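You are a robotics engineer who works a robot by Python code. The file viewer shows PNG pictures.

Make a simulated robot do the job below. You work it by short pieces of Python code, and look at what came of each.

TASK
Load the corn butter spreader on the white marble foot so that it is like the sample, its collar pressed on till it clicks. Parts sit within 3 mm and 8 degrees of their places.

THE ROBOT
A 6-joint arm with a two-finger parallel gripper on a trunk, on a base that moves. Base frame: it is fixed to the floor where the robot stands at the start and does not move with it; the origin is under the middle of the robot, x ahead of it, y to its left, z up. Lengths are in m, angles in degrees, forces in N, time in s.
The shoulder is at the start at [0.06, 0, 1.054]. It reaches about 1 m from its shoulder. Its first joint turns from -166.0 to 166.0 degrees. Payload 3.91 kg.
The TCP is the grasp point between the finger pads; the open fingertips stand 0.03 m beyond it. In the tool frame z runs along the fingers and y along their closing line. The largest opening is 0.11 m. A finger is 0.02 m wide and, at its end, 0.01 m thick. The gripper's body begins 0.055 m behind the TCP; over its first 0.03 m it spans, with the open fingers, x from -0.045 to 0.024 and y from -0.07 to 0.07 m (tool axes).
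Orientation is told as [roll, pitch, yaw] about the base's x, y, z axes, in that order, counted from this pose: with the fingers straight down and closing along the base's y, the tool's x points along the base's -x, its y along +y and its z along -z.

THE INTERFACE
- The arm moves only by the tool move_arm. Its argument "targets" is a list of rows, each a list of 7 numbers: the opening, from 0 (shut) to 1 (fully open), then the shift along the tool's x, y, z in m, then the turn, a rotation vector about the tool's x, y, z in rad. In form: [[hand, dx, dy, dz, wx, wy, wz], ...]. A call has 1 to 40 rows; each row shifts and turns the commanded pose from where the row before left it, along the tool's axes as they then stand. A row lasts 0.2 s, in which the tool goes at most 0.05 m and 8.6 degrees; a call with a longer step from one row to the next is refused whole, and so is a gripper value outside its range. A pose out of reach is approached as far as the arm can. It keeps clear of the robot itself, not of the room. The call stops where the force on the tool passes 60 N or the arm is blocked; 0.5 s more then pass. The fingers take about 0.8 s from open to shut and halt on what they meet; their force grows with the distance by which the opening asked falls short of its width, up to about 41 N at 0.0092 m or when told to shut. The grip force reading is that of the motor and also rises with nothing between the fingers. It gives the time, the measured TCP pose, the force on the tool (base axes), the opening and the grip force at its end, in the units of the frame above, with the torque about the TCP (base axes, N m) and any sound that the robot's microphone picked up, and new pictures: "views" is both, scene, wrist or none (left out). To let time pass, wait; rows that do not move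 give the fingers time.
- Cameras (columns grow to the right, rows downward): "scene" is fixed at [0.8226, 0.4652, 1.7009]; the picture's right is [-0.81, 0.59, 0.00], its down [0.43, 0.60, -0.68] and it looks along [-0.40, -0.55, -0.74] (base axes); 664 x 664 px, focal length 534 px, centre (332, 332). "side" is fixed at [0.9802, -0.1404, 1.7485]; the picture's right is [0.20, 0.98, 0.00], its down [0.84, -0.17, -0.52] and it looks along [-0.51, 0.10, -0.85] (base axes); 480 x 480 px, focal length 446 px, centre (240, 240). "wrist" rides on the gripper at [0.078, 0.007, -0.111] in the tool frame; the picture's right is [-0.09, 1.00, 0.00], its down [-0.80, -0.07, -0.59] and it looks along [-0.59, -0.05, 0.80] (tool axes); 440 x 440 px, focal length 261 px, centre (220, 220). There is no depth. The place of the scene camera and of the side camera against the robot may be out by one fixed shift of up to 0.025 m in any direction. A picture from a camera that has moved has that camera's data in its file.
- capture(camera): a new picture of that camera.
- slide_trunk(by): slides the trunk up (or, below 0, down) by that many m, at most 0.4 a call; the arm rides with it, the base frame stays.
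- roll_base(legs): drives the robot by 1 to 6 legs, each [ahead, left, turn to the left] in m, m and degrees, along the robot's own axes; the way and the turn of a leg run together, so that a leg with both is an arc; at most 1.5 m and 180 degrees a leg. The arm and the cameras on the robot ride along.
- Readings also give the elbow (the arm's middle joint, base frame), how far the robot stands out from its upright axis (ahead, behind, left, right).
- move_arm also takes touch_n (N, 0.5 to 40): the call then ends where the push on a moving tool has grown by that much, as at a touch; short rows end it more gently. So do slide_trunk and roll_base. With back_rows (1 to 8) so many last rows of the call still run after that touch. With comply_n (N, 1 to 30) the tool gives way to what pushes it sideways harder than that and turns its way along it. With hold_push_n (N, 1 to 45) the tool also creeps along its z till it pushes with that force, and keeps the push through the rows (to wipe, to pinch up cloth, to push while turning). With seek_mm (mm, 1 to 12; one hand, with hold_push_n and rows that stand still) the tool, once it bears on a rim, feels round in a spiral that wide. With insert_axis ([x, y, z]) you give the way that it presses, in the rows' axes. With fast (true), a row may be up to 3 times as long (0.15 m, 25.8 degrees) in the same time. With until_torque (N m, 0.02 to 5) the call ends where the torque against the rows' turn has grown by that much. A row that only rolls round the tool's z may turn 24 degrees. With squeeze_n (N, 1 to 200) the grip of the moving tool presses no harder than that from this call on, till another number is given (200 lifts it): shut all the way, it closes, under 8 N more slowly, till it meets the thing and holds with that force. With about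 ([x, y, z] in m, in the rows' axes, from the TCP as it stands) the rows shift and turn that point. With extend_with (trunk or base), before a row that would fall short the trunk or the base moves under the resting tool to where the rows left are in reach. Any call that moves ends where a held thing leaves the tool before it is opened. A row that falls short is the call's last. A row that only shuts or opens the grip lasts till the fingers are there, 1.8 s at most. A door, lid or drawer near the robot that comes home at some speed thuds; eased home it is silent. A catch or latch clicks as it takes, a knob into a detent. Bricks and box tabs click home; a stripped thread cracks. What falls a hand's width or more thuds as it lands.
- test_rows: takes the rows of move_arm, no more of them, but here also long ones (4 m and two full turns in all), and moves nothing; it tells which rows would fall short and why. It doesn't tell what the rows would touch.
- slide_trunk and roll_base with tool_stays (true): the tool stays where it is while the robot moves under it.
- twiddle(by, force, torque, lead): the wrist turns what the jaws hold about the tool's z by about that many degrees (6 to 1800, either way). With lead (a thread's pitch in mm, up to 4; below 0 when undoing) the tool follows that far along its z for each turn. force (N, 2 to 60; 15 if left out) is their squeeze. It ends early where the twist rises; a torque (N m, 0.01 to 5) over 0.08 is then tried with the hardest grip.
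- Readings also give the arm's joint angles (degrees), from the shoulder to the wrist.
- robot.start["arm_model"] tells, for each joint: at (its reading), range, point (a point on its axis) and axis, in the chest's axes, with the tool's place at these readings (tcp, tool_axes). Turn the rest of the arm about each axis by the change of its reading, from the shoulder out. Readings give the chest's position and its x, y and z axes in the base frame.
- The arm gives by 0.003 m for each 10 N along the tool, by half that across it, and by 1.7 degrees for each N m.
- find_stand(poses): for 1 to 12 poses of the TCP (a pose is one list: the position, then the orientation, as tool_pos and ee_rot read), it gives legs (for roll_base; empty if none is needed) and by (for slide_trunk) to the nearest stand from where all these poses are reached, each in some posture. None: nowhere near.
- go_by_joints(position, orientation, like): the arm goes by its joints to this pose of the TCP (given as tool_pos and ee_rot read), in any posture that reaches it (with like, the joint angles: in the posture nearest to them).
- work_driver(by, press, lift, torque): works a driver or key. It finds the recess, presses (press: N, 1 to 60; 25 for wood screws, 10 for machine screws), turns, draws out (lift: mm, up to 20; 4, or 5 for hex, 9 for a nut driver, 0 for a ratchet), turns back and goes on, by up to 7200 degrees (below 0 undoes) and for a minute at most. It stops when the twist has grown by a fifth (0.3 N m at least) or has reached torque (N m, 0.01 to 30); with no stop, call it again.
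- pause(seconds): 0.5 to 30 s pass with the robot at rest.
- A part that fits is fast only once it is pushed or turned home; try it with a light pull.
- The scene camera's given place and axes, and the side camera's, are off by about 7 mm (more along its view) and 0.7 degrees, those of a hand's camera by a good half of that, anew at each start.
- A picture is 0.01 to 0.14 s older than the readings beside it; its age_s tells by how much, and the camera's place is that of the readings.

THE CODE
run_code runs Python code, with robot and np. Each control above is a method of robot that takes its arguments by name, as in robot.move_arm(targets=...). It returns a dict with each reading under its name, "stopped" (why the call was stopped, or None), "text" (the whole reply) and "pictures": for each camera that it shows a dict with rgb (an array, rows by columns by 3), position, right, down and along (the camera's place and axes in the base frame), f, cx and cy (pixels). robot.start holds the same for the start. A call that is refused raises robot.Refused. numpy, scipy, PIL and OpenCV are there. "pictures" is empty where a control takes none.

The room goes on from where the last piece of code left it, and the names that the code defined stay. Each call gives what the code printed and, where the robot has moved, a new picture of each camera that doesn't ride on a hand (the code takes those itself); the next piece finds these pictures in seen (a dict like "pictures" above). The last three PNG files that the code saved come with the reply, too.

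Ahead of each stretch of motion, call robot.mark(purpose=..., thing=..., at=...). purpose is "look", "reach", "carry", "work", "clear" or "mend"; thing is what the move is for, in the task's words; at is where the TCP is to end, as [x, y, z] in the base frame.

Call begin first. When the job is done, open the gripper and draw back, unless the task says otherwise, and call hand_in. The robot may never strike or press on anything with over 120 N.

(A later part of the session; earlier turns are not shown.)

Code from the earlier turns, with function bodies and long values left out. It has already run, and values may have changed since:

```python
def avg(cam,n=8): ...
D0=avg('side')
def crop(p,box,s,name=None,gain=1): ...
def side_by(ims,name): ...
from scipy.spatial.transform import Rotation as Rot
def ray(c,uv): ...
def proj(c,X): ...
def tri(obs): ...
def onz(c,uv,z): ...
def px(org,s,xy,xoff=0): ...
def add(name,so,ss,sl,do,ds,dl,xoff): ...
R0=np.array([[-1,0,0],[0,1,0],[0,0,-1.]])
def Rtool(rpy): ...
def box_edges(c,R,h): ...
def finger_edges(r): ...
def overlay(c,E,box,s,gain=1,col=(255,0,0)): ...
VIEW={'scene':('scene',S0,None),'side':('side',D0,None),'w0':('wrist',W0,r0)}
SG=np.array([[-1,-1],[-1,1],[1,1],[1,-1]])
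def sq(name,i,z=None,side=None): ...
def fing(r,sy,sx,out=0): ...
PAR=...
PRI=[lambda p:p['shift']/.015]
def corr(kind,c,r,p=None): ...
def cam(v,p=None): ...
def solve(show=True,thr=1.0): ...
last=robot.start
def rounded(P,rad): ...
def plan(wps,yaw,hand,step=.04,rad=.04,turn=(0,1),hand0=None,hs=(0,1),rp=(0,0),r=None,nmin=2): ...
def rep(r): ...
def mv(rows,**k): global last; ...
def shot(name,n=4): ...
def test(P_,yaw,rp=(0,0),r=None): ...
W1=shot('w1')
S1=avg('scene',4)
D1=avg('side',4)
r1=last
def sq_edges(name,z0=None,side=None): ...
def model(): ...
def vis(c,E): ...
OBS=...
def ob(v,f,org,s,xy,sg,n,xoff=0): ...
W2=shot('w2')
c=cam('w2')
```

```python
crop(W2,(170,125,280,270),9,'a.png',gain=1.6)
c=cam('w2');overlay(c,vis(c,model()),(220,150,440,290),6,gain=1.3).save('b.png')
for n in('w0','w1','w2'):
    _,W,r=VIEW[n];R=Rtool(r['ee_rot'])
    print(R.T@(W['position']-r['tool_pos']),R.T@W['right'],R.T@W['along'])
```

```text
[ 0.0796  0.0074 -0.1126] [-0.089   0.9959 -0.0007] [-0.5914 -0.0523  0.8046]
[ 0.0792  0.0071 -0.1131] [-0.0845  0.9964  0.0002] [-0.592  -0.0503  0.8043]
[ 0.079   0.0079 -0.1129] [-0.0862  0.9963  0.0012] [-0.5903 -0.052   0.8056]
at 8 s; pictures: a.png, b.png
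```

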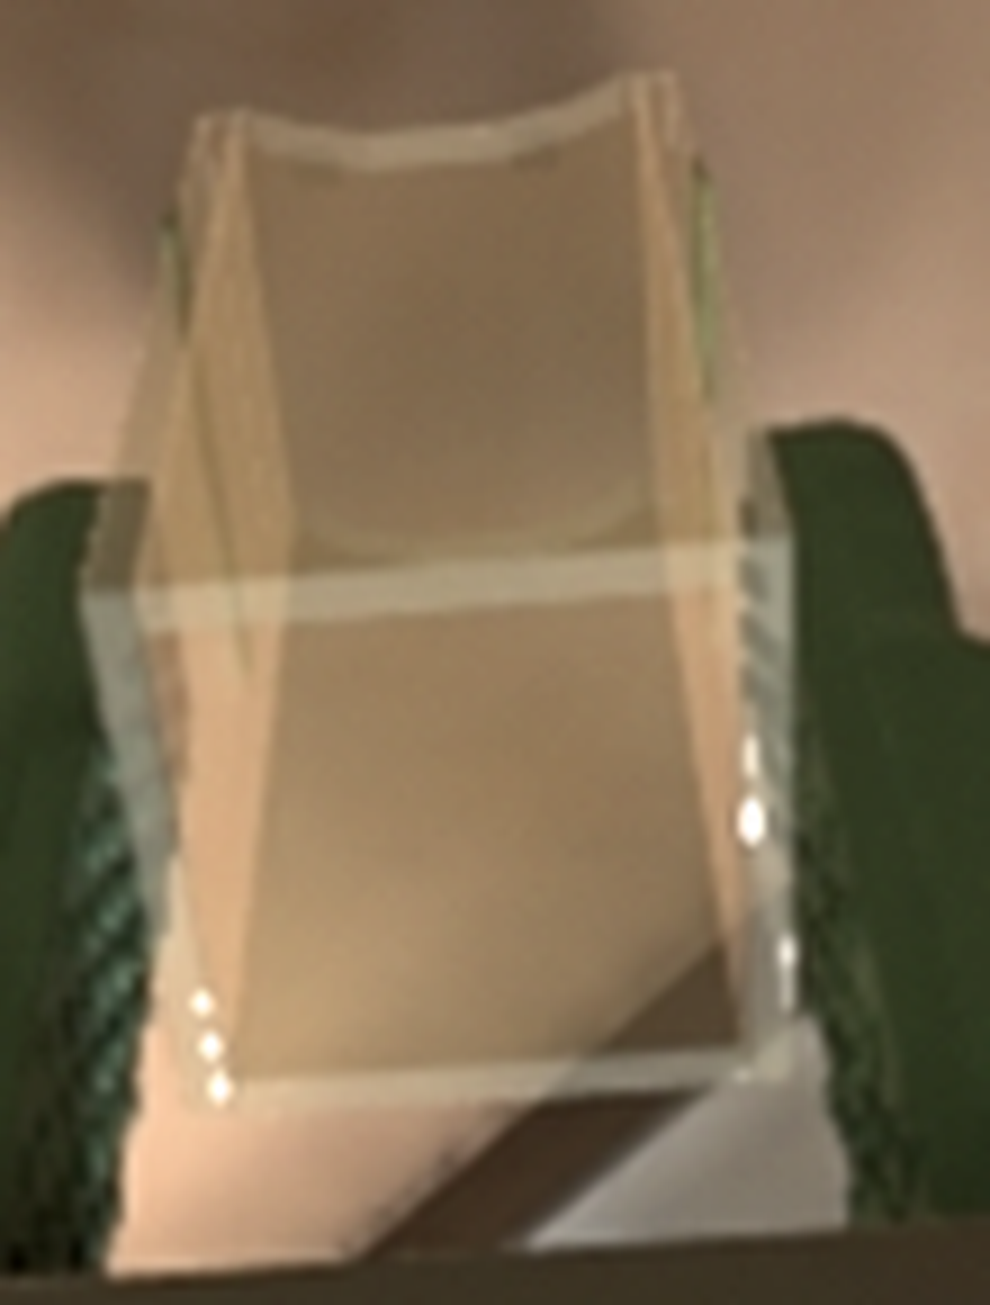

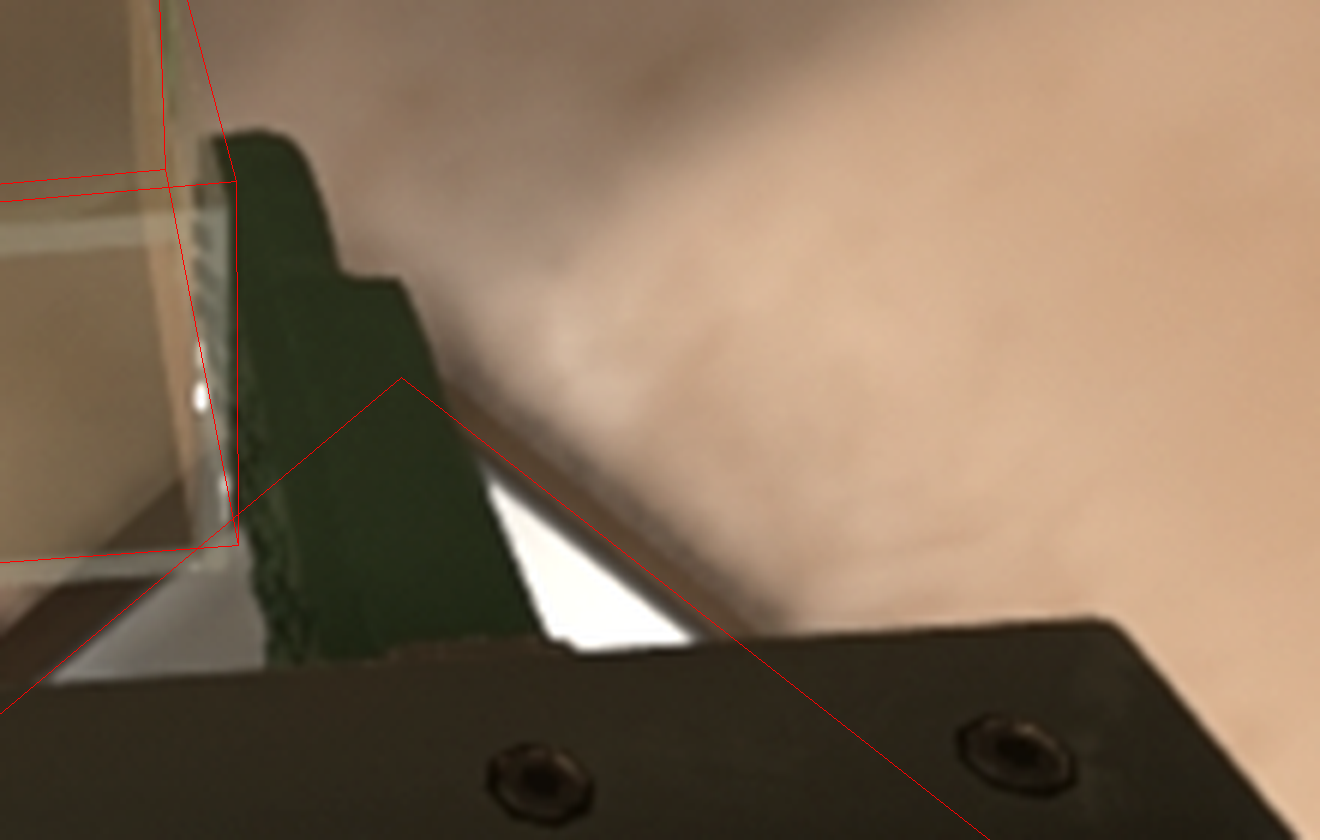

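```python
# mean mount of the wrist camera as read
def camR(W):
    M=np.stack([W['right'],W['down'],W['along']],1);u,_,vt=np.linalg.svd(M);return u@vt
Mp=np.mean([Rtool(VIEW[n][2]['ee_rot']).T@(VIEW[n][1]['position']-VIEW[n][2]['tool_pos']) for n in('w0','w1','w2')],0)
MR=Rot.from_matrix([Rtool(VIEW[n][2]['ee_rot']).T@camR(VIEW[n][1]) for n in('w0','w1','w2')]).mean().as_matrix()
NOM={}
def nominal(n):
    _,W,r=VIEW[n];Ra=Rtool(r['ee_rot']);Rb=camR(W)@MR.T
    NOM[n]=(.5*(np.array(r['tool_pos'])+W['position']-Rb@Mp),Rot.from_matrix([Ra,Rb]).mean().as_matrix())
def rv(v):
    import cv2;return cv2.Rodrigues(np.asarray(v,float))[0]
def tool(n,p=None):
    p=p or PAR;e=p['j_'+n];t,R=NOM[n];return t+e[:3],rv(e[3:])@R
def cam(v,p=None):
    p=p or PAR
    if VIEW[v][0]!='wrist':return corr(*VIEW[v],p)
    t,R=tool(v,p);e=p['wrist'];o=dict(VIEW[v][1]);o['position']=t+R@(Mp+e[:3]);M=R@rv(e[3:])@MR
    o['right'],o['down'],o['along']=M.T;return o
PRI=PRI[:7]
def addj(name):
    nominal(name);PAR['j_'+name]=np.zeros(6);PRI.append(lambda p:p['j_'+name]/np.array([.0007]*3+[np.radians(.15)]*3))
for n in('w0','w1','w2'):addj(n)
def shot(name,n=4):
    W=avg('wrist',n);VIEW[name]=('wrist',W,last);addj(name);return W
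def fing(n,sy,sx):
    w=VIEW[n][2]['gripper_width']
    def f(p):
        t,R=tool(n,p);return t+R@np.array([sx*p['fing'][0],sy*(w/2+p['fing'][1]),p['fing'][2]])
    return f
OBS=[o for o in OBS if not o[4].startswith('fing')]
for sy,sx,xy in [(-1,1,(507,294)),(-1,-1,(543,395)),(1,1,(1261,234)),(1,-1,(1247,345))]: ob('w0',fing('w0',sy,sx),(0,110),4,xy,.8,'fing')
for sy,sx,xy in [(-1,-1,(110,453)),(1,-1,(599,801))]: ob('scene',fing('w0',sy,sx),(560,280),7,xy,.7,'fing')
for sy,sx,xy in [(-1,-1,(881,530)),(1,-1,(1220,485)),(1,1,(1198,445))]: ob('side',fing('w0',sy,sx),(330,0),7,xy,.7,'fing',728)
for sy,sx,xy in [(-1,1,(197,162)),(-1,-1,(253,376)),(1,1,(1161,88)),(1,-1,(1149,305))]: ob('w1',fing('w1',sy,sx),(135,160),8,xy,.6,'fing')
for sy,sx,xy in [(-1,-1,(207,342)),(-1,1,(243,272)),(1,-1,(553,413))]: ob('scene',fing('w1',sy,sx),(198,285),10,xy,.6,'fing1')
for sy,sx,xy in [(-1,-1,(1046,522)),(1,-1,(1305,270))]: ob('side',fing('w1',sy,sx),(115,240),10,xy,.6,'fing1',750)
# held thing: pose in the upright hand frame (x ahead, y left, z up)
def held(n,name,loc):
    def f(p):
        t,R=tool(n,p);e=p[name];return t+R@R0@(e[:3]+rv(e[3:])@loc(p))
    return f
PAR['h_slv']=np.zeros(6)
slv_top=lambda i:(lambda p:np.r_[SG[i]*p['sleeve'][4]/2,0])
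slv_tin=lambda i:(lambda p:np.r_[SG[i]*p['slv_in'][0]/2,0])
slv_bot=lambda i:(lambda p:np.r_[SG[i]*p['sleeve'][4]/2,p['tablez'][0]-p['sleeve'][2]])
for i,xy in enumerate([(78,591),(794,537),(795,1080),(197,1118)]): ob('w2',held('w2','h_slv',slv_top(i)),(170,125),9,xy,.4 if i<2 else .6,f'h{i}')
for i,xy in enumerate([(146,636),(741,589),(745,1044),(232,1080)]): ob('w2',held('w2','h_slv',slv_tin(i)),(170,125),9,xy,.5,f'hi{i}')
for i,xy in enumerate([(198,113),(671,68)]): ob('w2',held('w2','h_slv',slv_bot(i)),(170,125),9,xy,.4,f'hb{i}')
def stand(n,name,obj):
    def f(p):
        t,R=tool(n,p);U=R@R0;X=t+U@p[name][:3];d=U.T@(X-p[obj][:3]);up=U@rv(p[name][3:])[:,2]
        return np.r_[d[0]/.0003,d[2]/.0002,up[:2]/.003,p[name][1]/.0002,p[name][5]/.003]
    return f
PRI.append(stand('w2','h_slv','sleeve'))
PRI.append(lambda p:(p['sleeve'][4]-.038)/.0004)
def online(v,fa,fb,uv,sg):
    def f(p):
        c=cam(v,p);a=proj(c,fa(p));b=proj(c,fb(p));d=(b-a)/np.linalg.norm(b-a);q=np.atleast_2d(uv)-a
        return (q[:,0]*d[1]-q[:,1]*d[0])/sg
    PRI.append(f);return f
online('w2',sq('sfoot',0),sq('sfoot',3),px((170,125),9,(600,1182)),.6)
online('w2',sq('sfoot',0),sq('sfoot',1),px((220,150),6,(600,558)),.8)
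solve()
```

```text
cost 48.23979117041351 299
shift [-0.0087 -0.0204  0.0063] +- [0.0041 0.0042 0.004 ]
scene [ 0.0004 -0.0032  0.0004 -0.2219 -0.3175 -0.0345] +- [0.0037 0.0039 0.0036 0.134  0.1579 0.1241]
side [-0.0013  0.0011  0.0002 -0.1758  0.0616 -0.0335] +- [0.0037 0.0038 0.0036 0.1471 0.1658 0.1171]
wrist [ 0.0004 -0.0019  0.0034 -0.324  -0.0547 -0.0357] +- [0.0006 0.0004 0.001  0.1195 0.171  0.1156]
fing [0.0095 0.0005 0.0299] +- [0.0002 0.0002 0.0007]
sleeve [ 0.5405 -0.2496  0.9368 38.3407  0.038 ] +- [0.0007 0.0006 0.001  0.2672 0.0002]
collar [ 0.8077 -0.2455  0.8734 21.0849  0.0467] +- [0.001  0.0009 0.0015 0.4266 0.0004]
sockin [ 0.7345  0.0542  0.8951 -6.7784  0.0393] +- [0.0009 0.0009 0.0015 0.1964 0.0003]
butter [ 0.3884 -0.0361  0.9278 13.481   0.031 ] +- [0.0008 0.0006 0.0012 0.5939 0.0003]
pushplate [ 0.295  -0.1518  0.8675  6.9582  0.0301] +- [0.001  0.0008 0.0016 1.1594 0.0005]
scollar [ 0.6264 -0.1215  0.9637 -6.5441  0.0469] +- [0.0008 0.0007 0.0012 0.3915 0.0004]
marble [ 0.7346  0.0541  0.878  -6.8013  0.1482] +- [0.0009 0.0009 0.0015 0.1662 0.0004]
sfoot [ 0.6263 -0.1215  0.879  -6.8444  0.147 ] +- [0.0007 0.0006 0.0011 0.1638 0.0004]
butterz [0.8691] +- [0.0014]
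pushz [0.9344] +- [0.0016]
spushz [1.0164] +- [0.0014]
tablez [0.8602] +- [0.0013]
tab [ 0.2718  0.2793  0.1983 -0.3336] +- [0.0012 0.001  0.0017 0.0016]
j_w1 [0.0008 0.0001 0.0004 0.0326 0.0117 0.0703] +- [0.0007 0.0006 0.0006 0.1269 0.1243 0.1323]
slv_fix [0.0361] +- [0.0004]
slv_in [0.0324] +- [0.0002]
j_w2 [-0.0009  0.     -0.0005  0.0343  0.0111  0.0559] +- [0.0007 0.0006 0.0006 0.1312 0.1327 0.1496]
j_w0 [ 0.0001 -0.      0.0001  0.0157  0.0046 -0.102 ] +- [0.0007 0.0007 0.0006 0.1222 0.1346 0.1294]
h_slv [ 0.0009  0.0001 -0.0002 -0.0428 -0.1708  0.0515] +- [0.0004 0.0001 0.0009 0.1556 0.174  0.1463]
  res w0 butterb2 [0.7356 0.7775]
at 8 s; pictures: none, as the robot has not moved
```

```python
robot.mark(purpose='carry',thing='clear sleeve, to the socket of the white marble foot',at=[.7336,.0543,.96])
def here(n):
    t,R=tool(n);return {'tool_pos':t,'ee_rot':Rot.from_matrix(R@R0.T).as_euler('xyz',degrees=True)}
h=here('w2');p=h['tool_pos']
rows=plan([[p[0],p[1],1.125],[.7336,.0543,1.125],[.7336,.0543,.995]],-6.8,0,rad=.09,turn=(.12,.85),r=h)
mv(rows)
W3=shot('w3');S3=avg('scene',4);D3=avg('side',4)
def held_edges(n,name,top,bot):
    T=[held(n,name,top(i))(PAR) for i in range(4)];B=[held(n,name,bot(i))(PAR) for i in range(4)]
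    return [(T[i],T[(i+1)%4]) for i in range(4)]+[(B[i],B[(i+1)%4]) for i in range(4)]+list(zip(T,B))
c=cam('w3');overlay(c,vis(c,model()+held_edges('w3','h_slv',slv_top,slv_bot)),(0,0,440,300),3,gain=1.0).save('a.png')
crop(W3,(165,85,285,215),9,'b.png')
```

```text
{'stopped': None, 'clock': 12.3, 'tool_pos': [0.7305, 0.0565, 1.0001], 'ee_rot': [0.1, -0.4, -6.7], 'ft_force': [-2.6, -1.5, 18.4], 'moment': [-0.03, 0.07, 0.03], 'gripper_width': 0.0379, 'finger_force': 15.3}
  > joints allow a turn about the tool's z of: [150.0, -190.0]
at 12 s; pictures: scene, side, a.png, b.png
```

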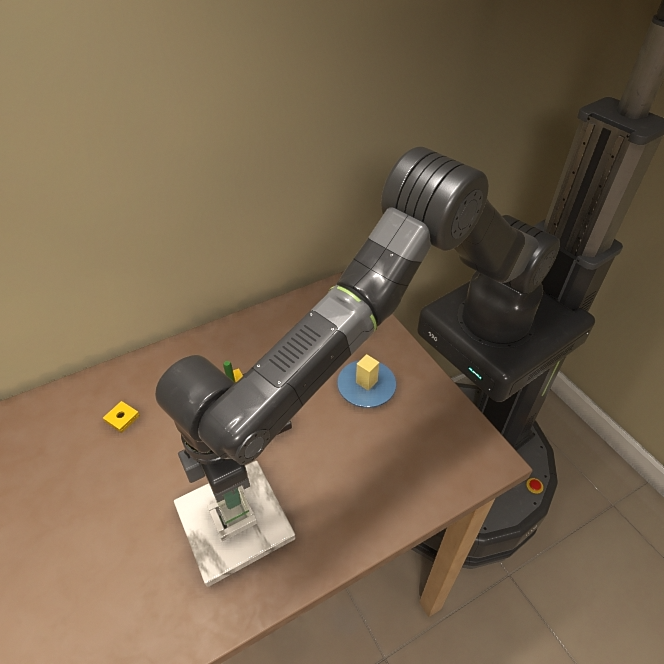

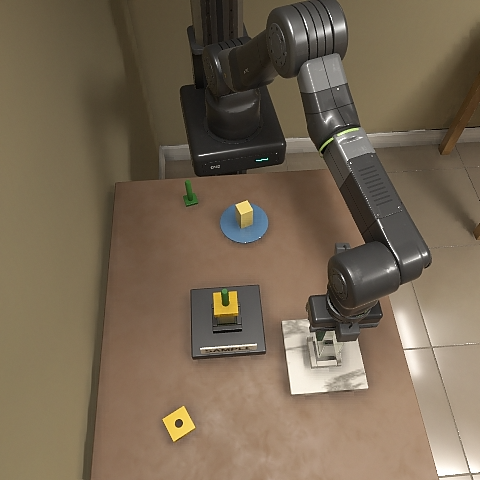

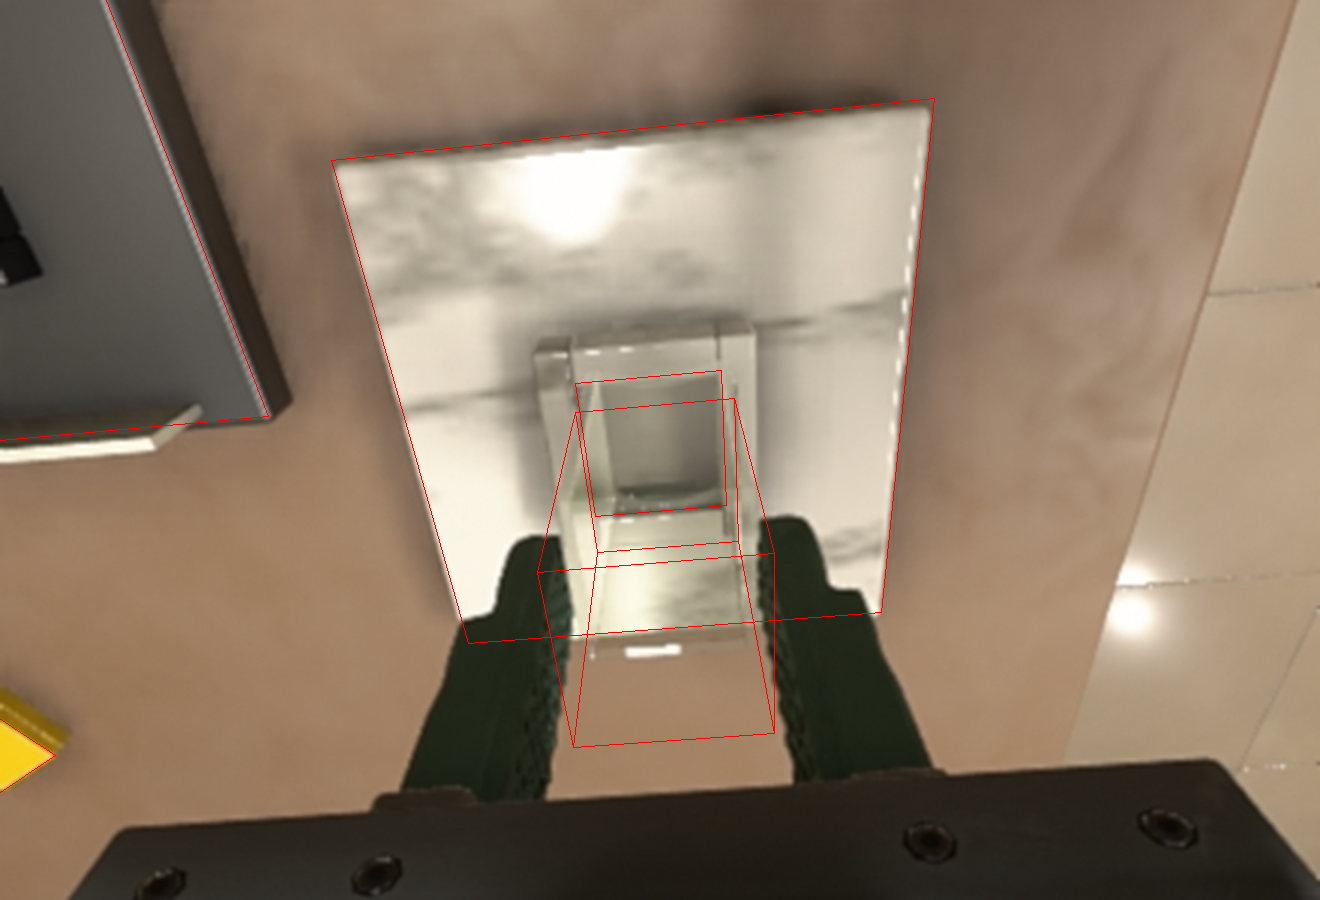

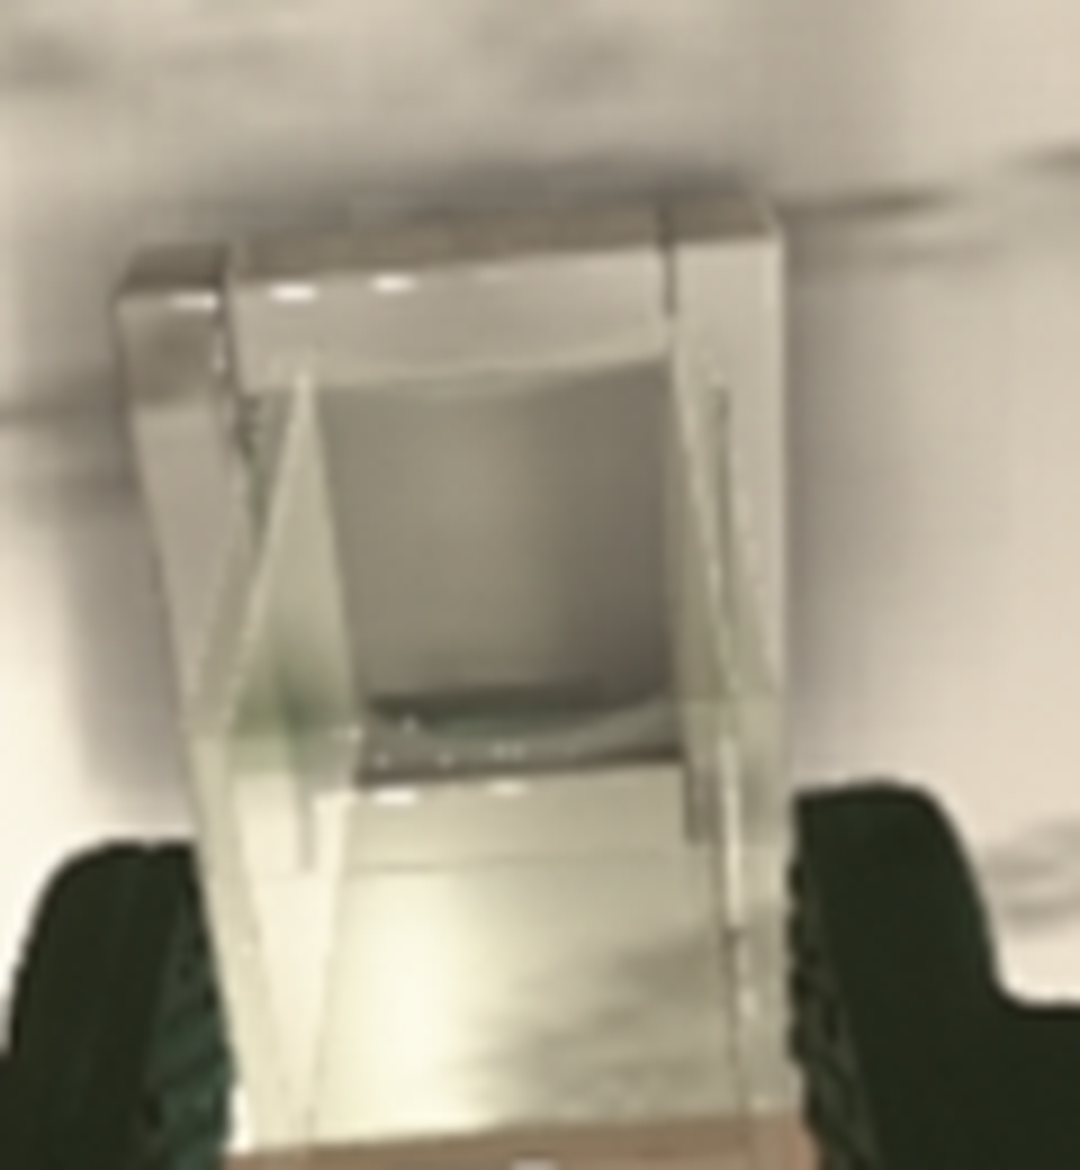

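```python
print(np.array(rows))
print(last['text'])
side_by([crop(S3,(200,470,270,550),11),crop(D3,(292,305,362,385),11)],'a.png')
a=W3['rgb'].astype(float)
import cv2
g=a-cv2.GaussianBlur(a,(0,0),4)
crop(np.clip(128+g*4,0,255).astype(np.uint8),(165,100,285,230),9,'b.png')
crop(W3,(165,100,285,230),9,'c.png')
```

```text
[[ 0.      0.      0.     -0.0122  0.     -0.      0.    ]
 [ 0.      0.0001  0.     -0.0275  0.      0.      0.    ]
 [ 0.      0.0001  0.     -0.0382 -0.     -0.      0.0041]
 [ 0.     -0.0008  0.0003 -0.0382 -0.0001 -0.0002  0.0434]
 [ 0.     -0.0103  0.0043 -0.0362 -0.0001 -0.0003  0.0573]
 [ 0.     -0.0248  0.0119 -0.0257 -0.0001 -0.0003  0.0682]
 [ 0.     -0.0319  0.0181 -0.0096 -0.0001 -0.0004  0.0762]
 [ 0.     -0.0317  0.0213 -0.0007 -0.0001 -0.0004  0.0813]
 [ 0.     -0.0299  0.0238 -0.0001 -0.0001 -0.0004  0.0834]
 [ 0.     -0.0278  0.0262 -0.0001 -0.0001 -0.0004  0.0826]
 [ 0.     -0.0255  0.0284 -0.     -0.0001 -0.0004  0.0788]
 [ 0.     -0.0232  0.0303 -0.     -0.0001 -0.0003  0.0721]
 [ 0.     -0.0208  0.0316  0.0041 -0.0001 -0.0003  0.0625]
 [ 0.     -0.0164  0.0286  0.0184 -0.0001 -0.0002  0.0499]
 [ 0.     -0.0083  0.0164  0.0329 -0.     -0.0001  0.0213]
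 [ 0.     -0.0018  0.0038  0.0378  0.      0.      0.    ]
 [ 0.     -0.      0.      0.026   0.      0.      0.    ]
 [ 0.     -0.      0.      0.0107  0.      0.      0.    ]]
clock: 12.3
tool_pos: [0.7305, 0.0565, 1.0001]
ee_rot: [0.1, -0.4, -6.7]
ft_force: [-2.6, -1.5, 18.4]
moment: [-0.03, 0.07, 0.03]
gripper_width: 0.0379
finger_force: 15.3
joint angles: [-10.4, 56.0, 0.0, 47.0, 0.0, 76.5, 17.0]
elbow: [0.3825, 0.0603, 1.3372]
joints allow a turn about the tool's z of: [150.0, -190.0]
trunk travel left (down, up): [-0.469, 0.071]
robot x, y, heading: [0.0035, 0.0018, -0.2]
stands out: [0.777, 0.28, 0.28, 0.28]
chest position: [0.0004, -0.0002, 1.0541]
chest axes: [[1.0, -0.0001, -0.0002], [0.0001, 1.0, -0.0001], [0.0002, 0.0001, 1.0]]
at 12 s; pictures: a.png, b.png, c.png
```

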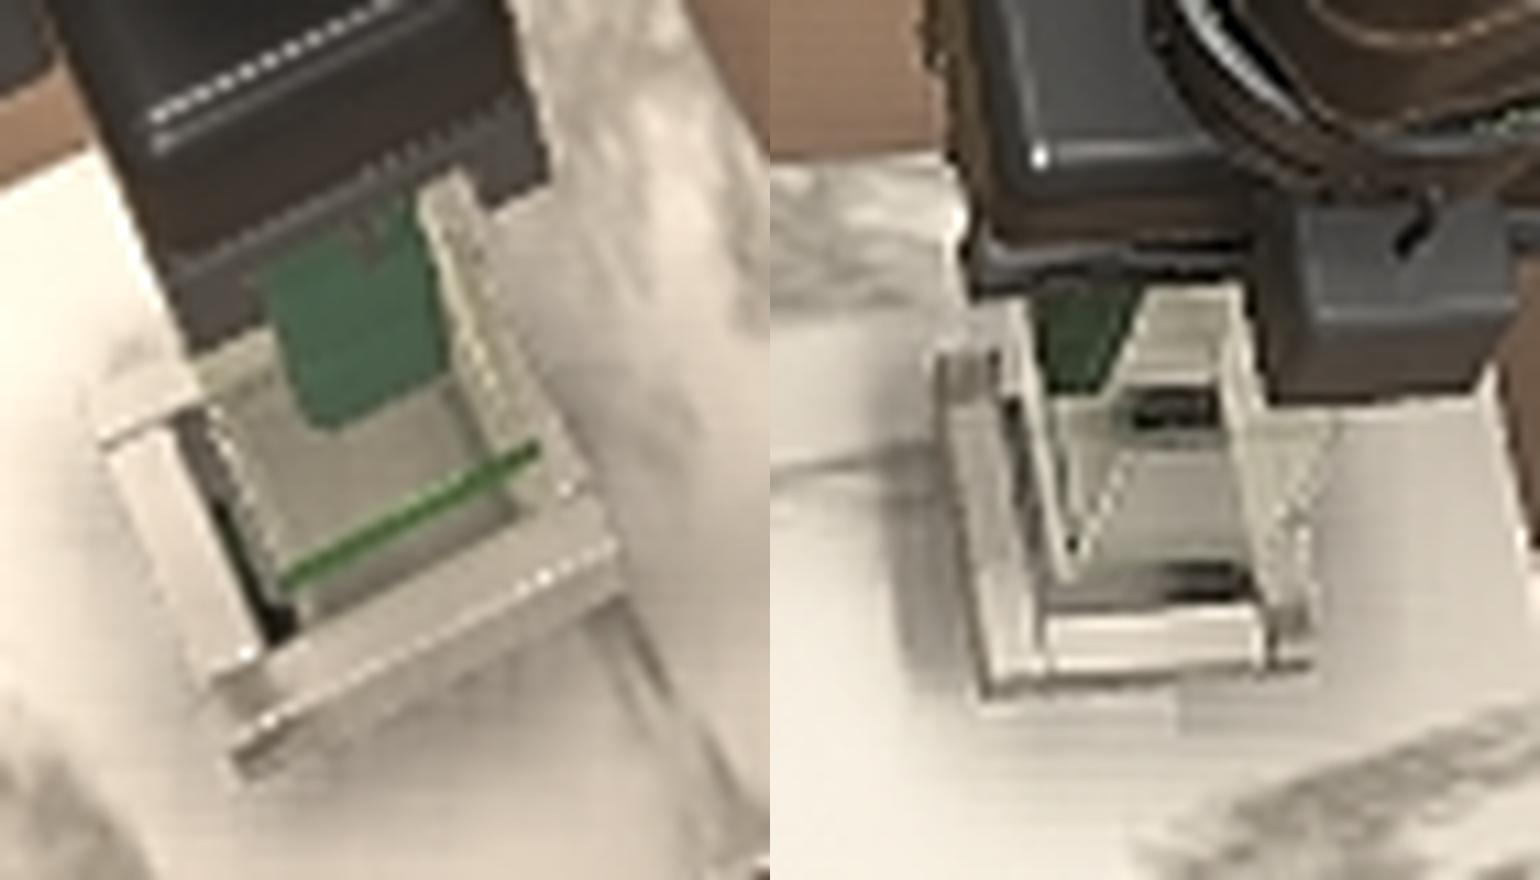

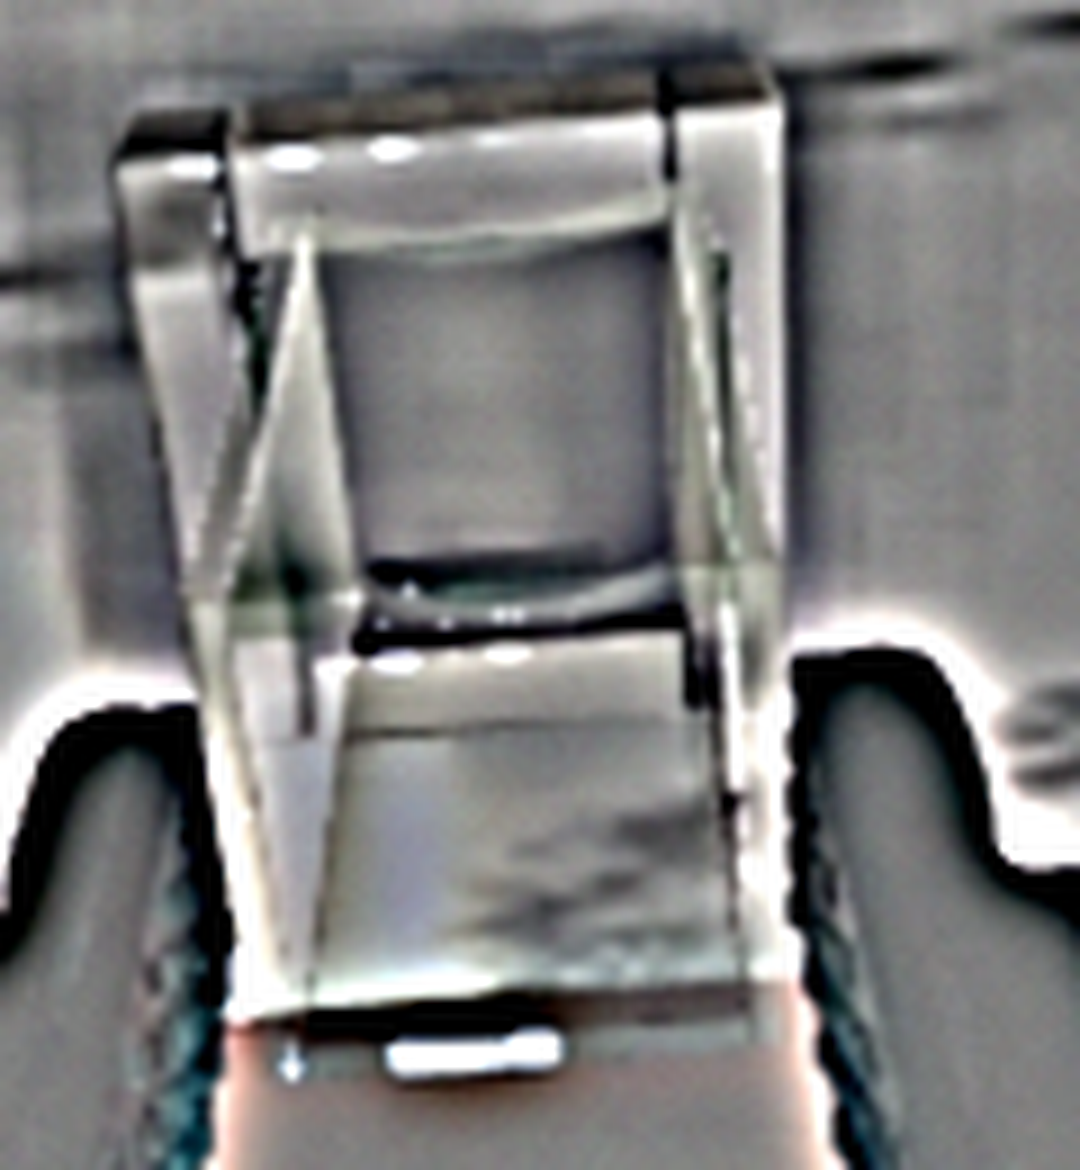

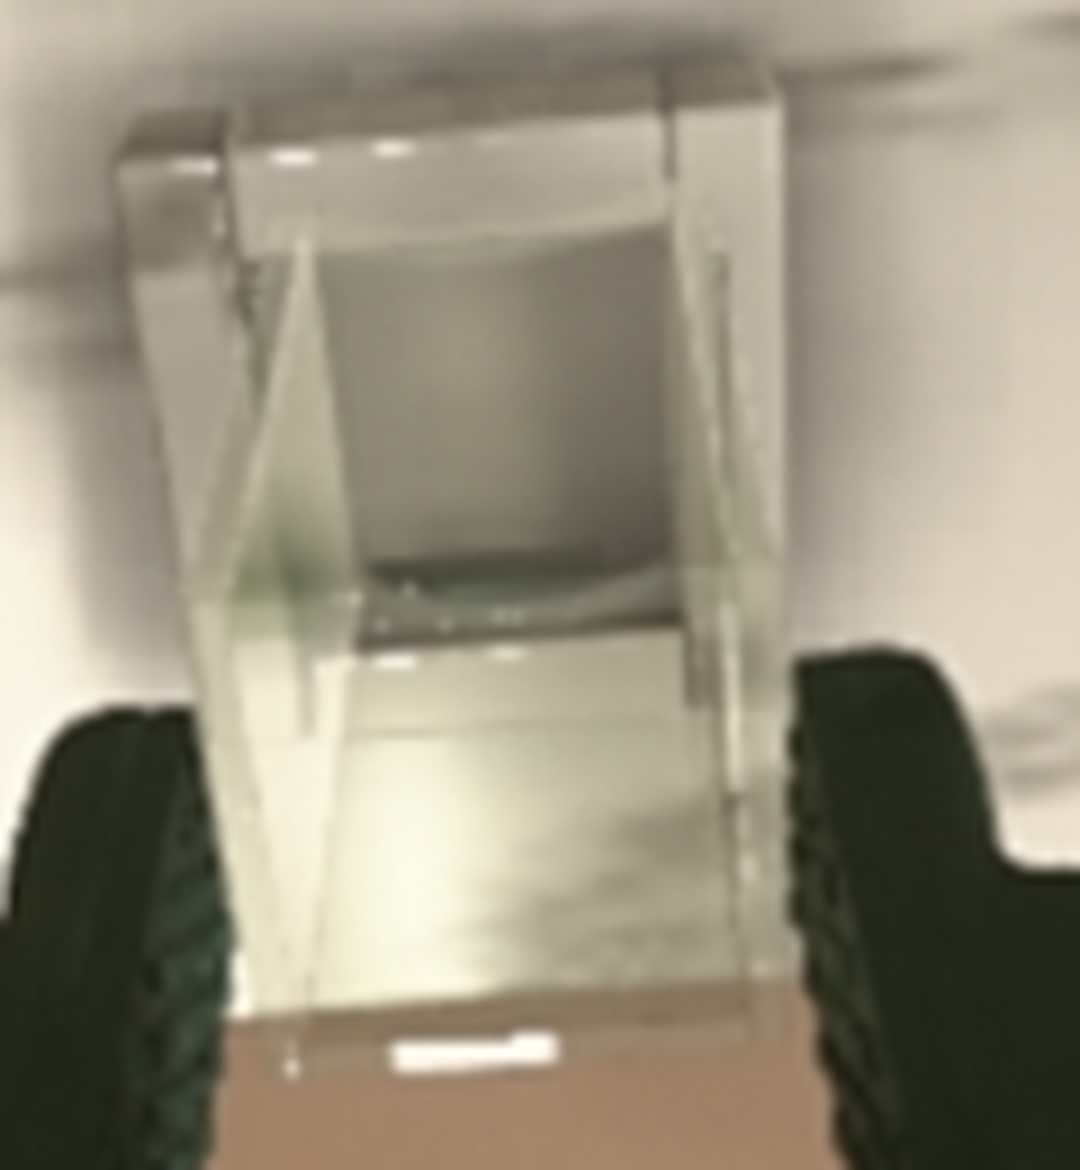

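```python
PAR['h_slv3']=np.array([0,0,-.027,0,0,0.]);PAR['sock_out']=np.array([.06])
o=(165,100)
for i,xy,sg in [(0,(183,603),.5),(1,(783,562),.7),(3,(275,1078),1)]: ob('w3',held('w3','h_slv3',slv_top(i)),o,9,xy,sg,f'h{i}')
for i,xy,sg in [(0,(232,640),.6),(1,(735,598),.8),(2,(748,1007),.8),(3,(305,1040),.8)]: ob('w3',held('w3','h_slv3',slv_tin(i)),o,9,xy,sg,f'hi{i}')
for i,xy in enumerate([(272,215),(697,178)]): ob('w3',held('w3','h_slv3',slv_bot(i)),o,9,xy,1,f'hb{i}')
for i,xy in enumerate([(116,160),(785,101)]): ob('w3',sq('sockin',i,side='sock_out'),o,9,xy,.4,f'so{i}')
for i,xy in enumerate([(238,258),(672,222),(690,625),(304,660)]): ob('w3',sq('sockin',i),o,9,xy,.5,f'si{i}')
PRI.append(lambda p:p['h_slv3'][[1,5]]/np.array([.0003,.005]))
solve(show=('h_slv3','sockin','marble','sock_out','j_w3','wrist'))
side_by([crop(W3,(100,42,130,72),12),crop(W3,(295,22,325,52),12),crop(W3,(280,190,310,220),12)],'a.png')
side_by([crop(W3,(75,120,105,150),12,gain=1.5),crop(W3,(0,225,40,270),12)],'b.png')
side_by([crop(D0,(180,275,280,370),6),crop(D3,(180,275,280,370),6)],'c.png')
```

```text
cost 51.60954170410132 337
wrist [ 0.0004 -0.0019  0.0033 -0.3251 -0.0436 -0.0248] +- [0.0006 0.0004 0.001  0.1186 0.1683 0.108 ]
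sockin [ 0.7349  0.054   0.8955 -6.8173  0.0393] +- [0.0006 0.0006 0.0013 0.1671 0.0003]
marble [ 0.735   0.0539  0.8782 -6.8389  0.1482] +- [0.0006 0.0006 0.0014 0.1452 0.0004]
j_w3 [-0.0002  0.0001 -0.0001  0.0089  0.0266  0.0026] +- [0.0006 0.0006 0.0007 0.1447 0.1472 0.1385]
h_slv3 [ 0.002   0.     -0.0295  0.4076  1.4776  0.0247] +- [0.0006 0.0002 0.0014 0.4372 0.456  0.2443]
sock_out [0.0585] +- [0.0005]
  res w0 butterb2 [0.7372 0.7779]
at 12 s; pictures: a.png, b.png, c.png
```

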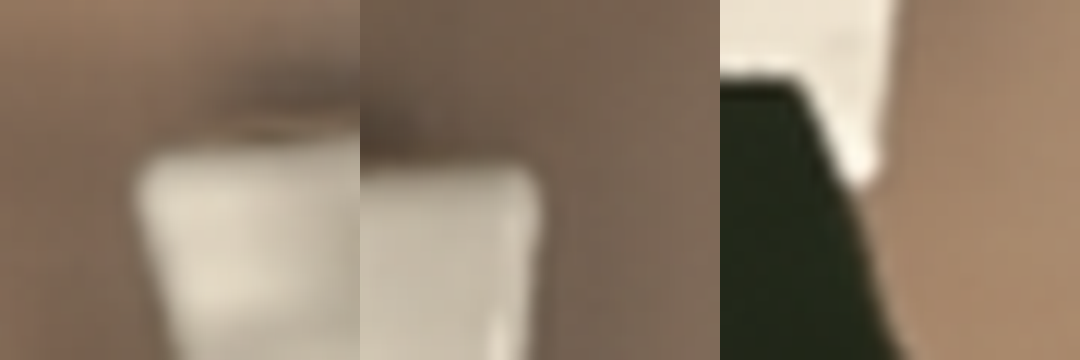

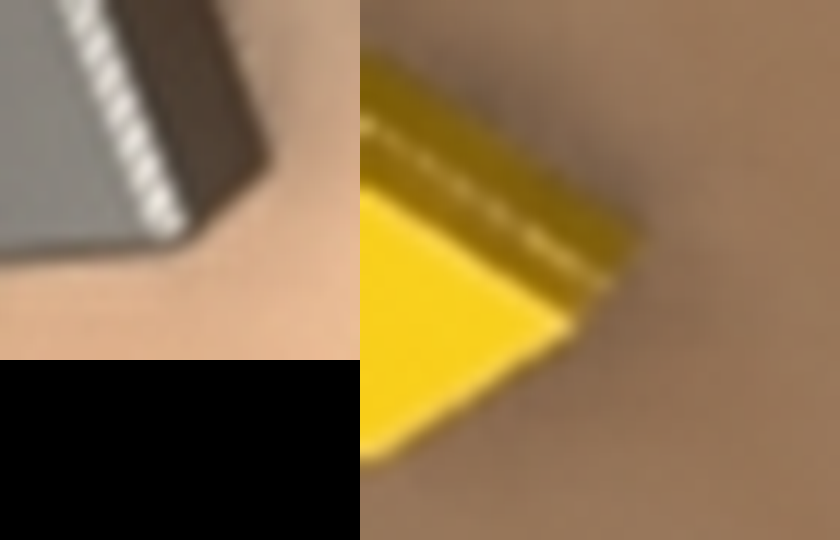

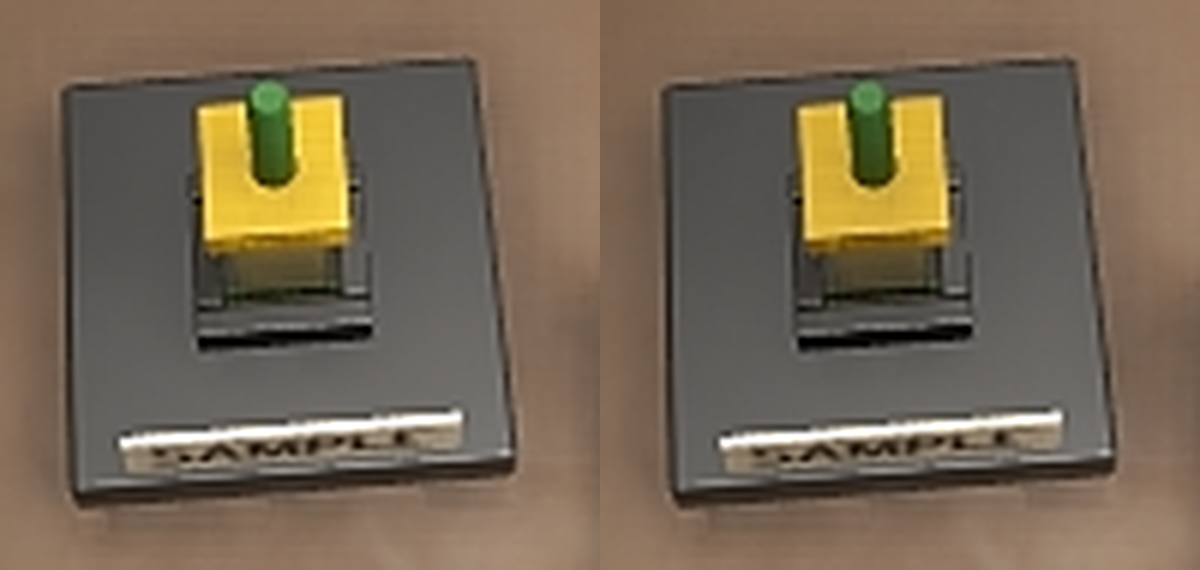

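```python
def T_of(p,R):
    T=np.eye(4);T[:3,:3]=R;T[:3,3]=p;return T
def T_r(r): return T_of(r['tool_pos'],Rtool(r['ee_rot']))
def r_T(T): return {'tool_pos':T[:3,3].copy(),'ee_rot':Rot.from_matrix(T[:3,:3]@R0.T).as_euler('xyz',degrees=True)}
CMD=T_of([.542,-.25,.99],Rtool([0,0,38.4]))@np.linalg.inv(T_r(r1))@T_of([.5395,-.2496,.936],Rtool([0,0,38.3]))
print(r_T(CMD))
CMD=CMD@np.linalg.inv(T_r(h))@T_of([.7336,.0543,.995],Rtool([0,0,-6.8]))
print(r_T(CMD))
def mv(rows,**k):
    global last,CMD
    last=robot.move_arm(targets=rows,**k);rep(last)
    for q in rows: CMD=CMD@T_of(q[1:4],rv(q[4:]))
    if last['stopped']: CMD=T_r(last)
    print('  cmd',r_T(CMD));return last
robot.mark(purpose='mend',thing='clear sleeve that slid in the grip',at=[.7305,.0565,.977])
mv([[0,0,0,0,0,0,0]]*3+[[0,0,0,.0025,0,0,0]]*8,squeeze_n=4,touch_n=6)
W4=shot('w4');crop(W4,(150,90,300,270),6,'a.png')
```

```text
{'tool_pos': array([ 0.54  , -0.2493,  0.9346]), 'ee_rot': array([-0.3002,  0.0995, 38.2995])}
{'tool_pos': array([0.7317, 0.0565, 0.9927]), 'ee_rot': array([-0.1312, -0.3069, -6.4663])}
{'stopped': "stopped in row 3: the force on the tool changed by as much as was asked; the commanded pose now lies on the row's line, as far along as the tool got", 'clock': 13.4, 'tool_pos': [0.7324, 0.0563, 0.9975], 'ee_rot': [0.1, -0.4, -6.7], 'ft_force': [0.4, -0.2, -0.1], 'moment': [0.02, 0.02, 0.04], 'gripper_width': 0.038, 'finger_force': 5.4}
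  > joints allow a turn about the tool's z of: [150.0, -190.0]
  > stopped in row 3: the force on the tool changed by as much as was asked; the commanded pose now lies on the row's line, as far along as the tool got
  cmd {'tool_pos': array([0.7324, 0.0563, 0.9975]), 'ee_rot': array([ 0.1, -0.4, -6.7])}
at 13 s; pictures: scene, side, a.png
```

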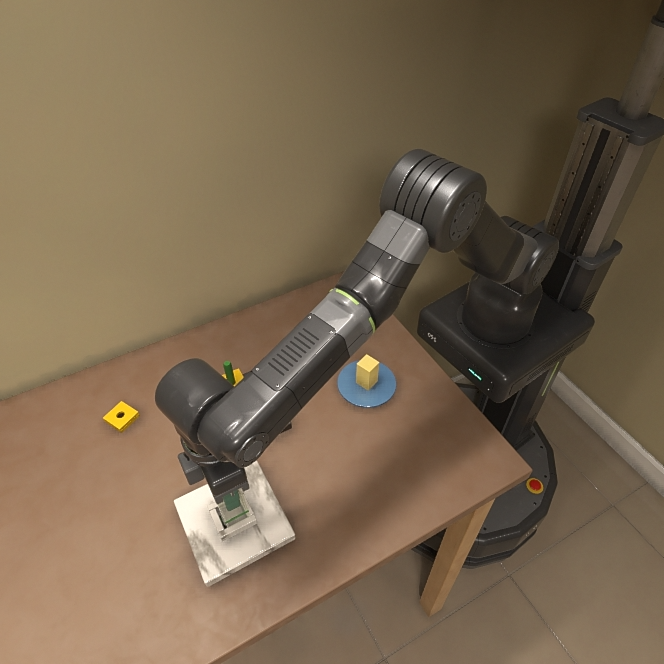

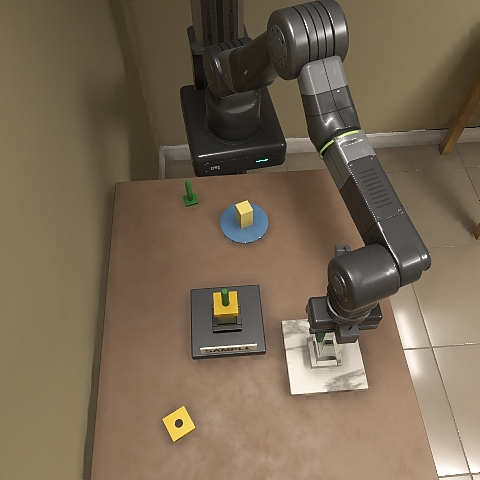

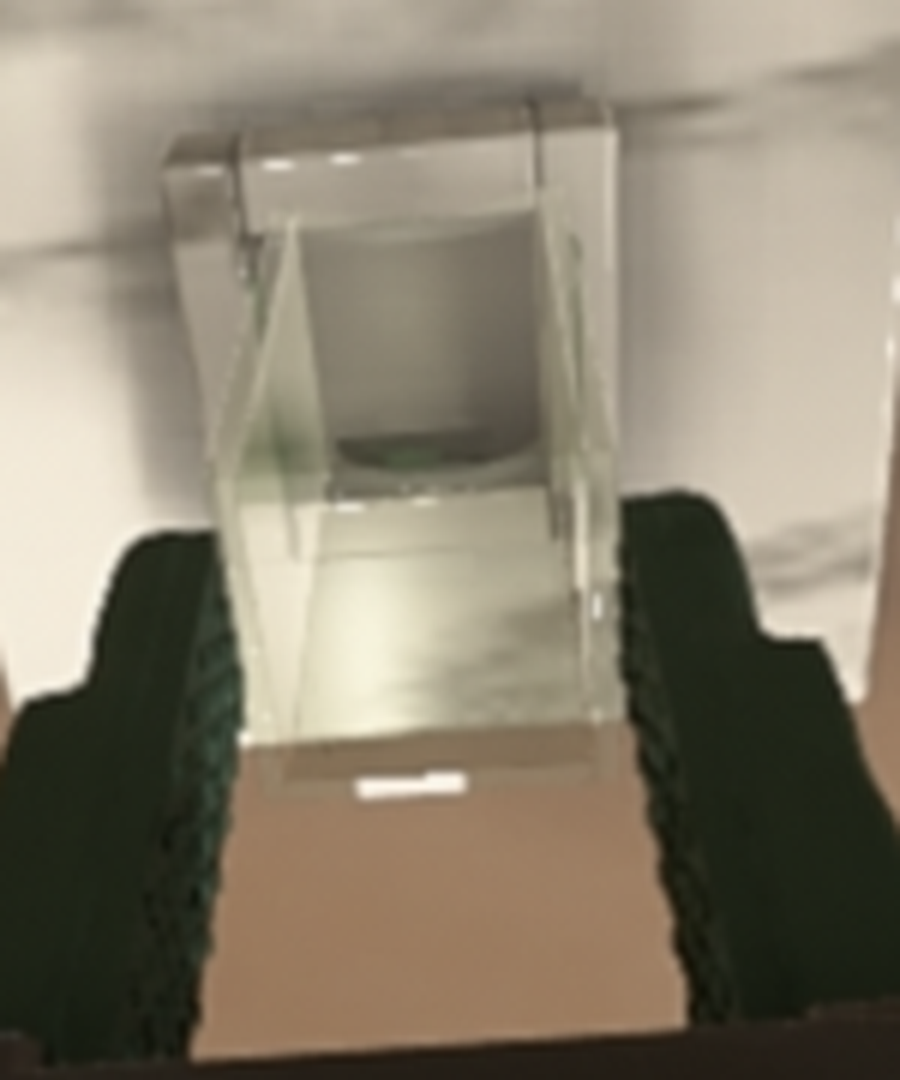

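```python
W4b=avg('wrist',16);VIEW['w4'][1]['rgb']=W4b['rgb']
def hp(W,s=3,k=5):
    a=W['rgb'].astype(float);g=a-cv2.GaussianBlur(a,(0,0),s);return np.clip(a*.35+70+g*k,0,255).astype(np.uint8)
crop(hp(W4b),(175,105,265,230),11,'a.png')
S4=avg('scene',8);D4=avg('side',8)
side_by([crop(S4,(200,480,266,546),11),crop(D4,(292,312,358,378),11)],'b.png')
crop(W4b,(175,105,265,230),11,'c.png')
```

```text
at 13 s; pictures: a.png, b.png, c.png
```

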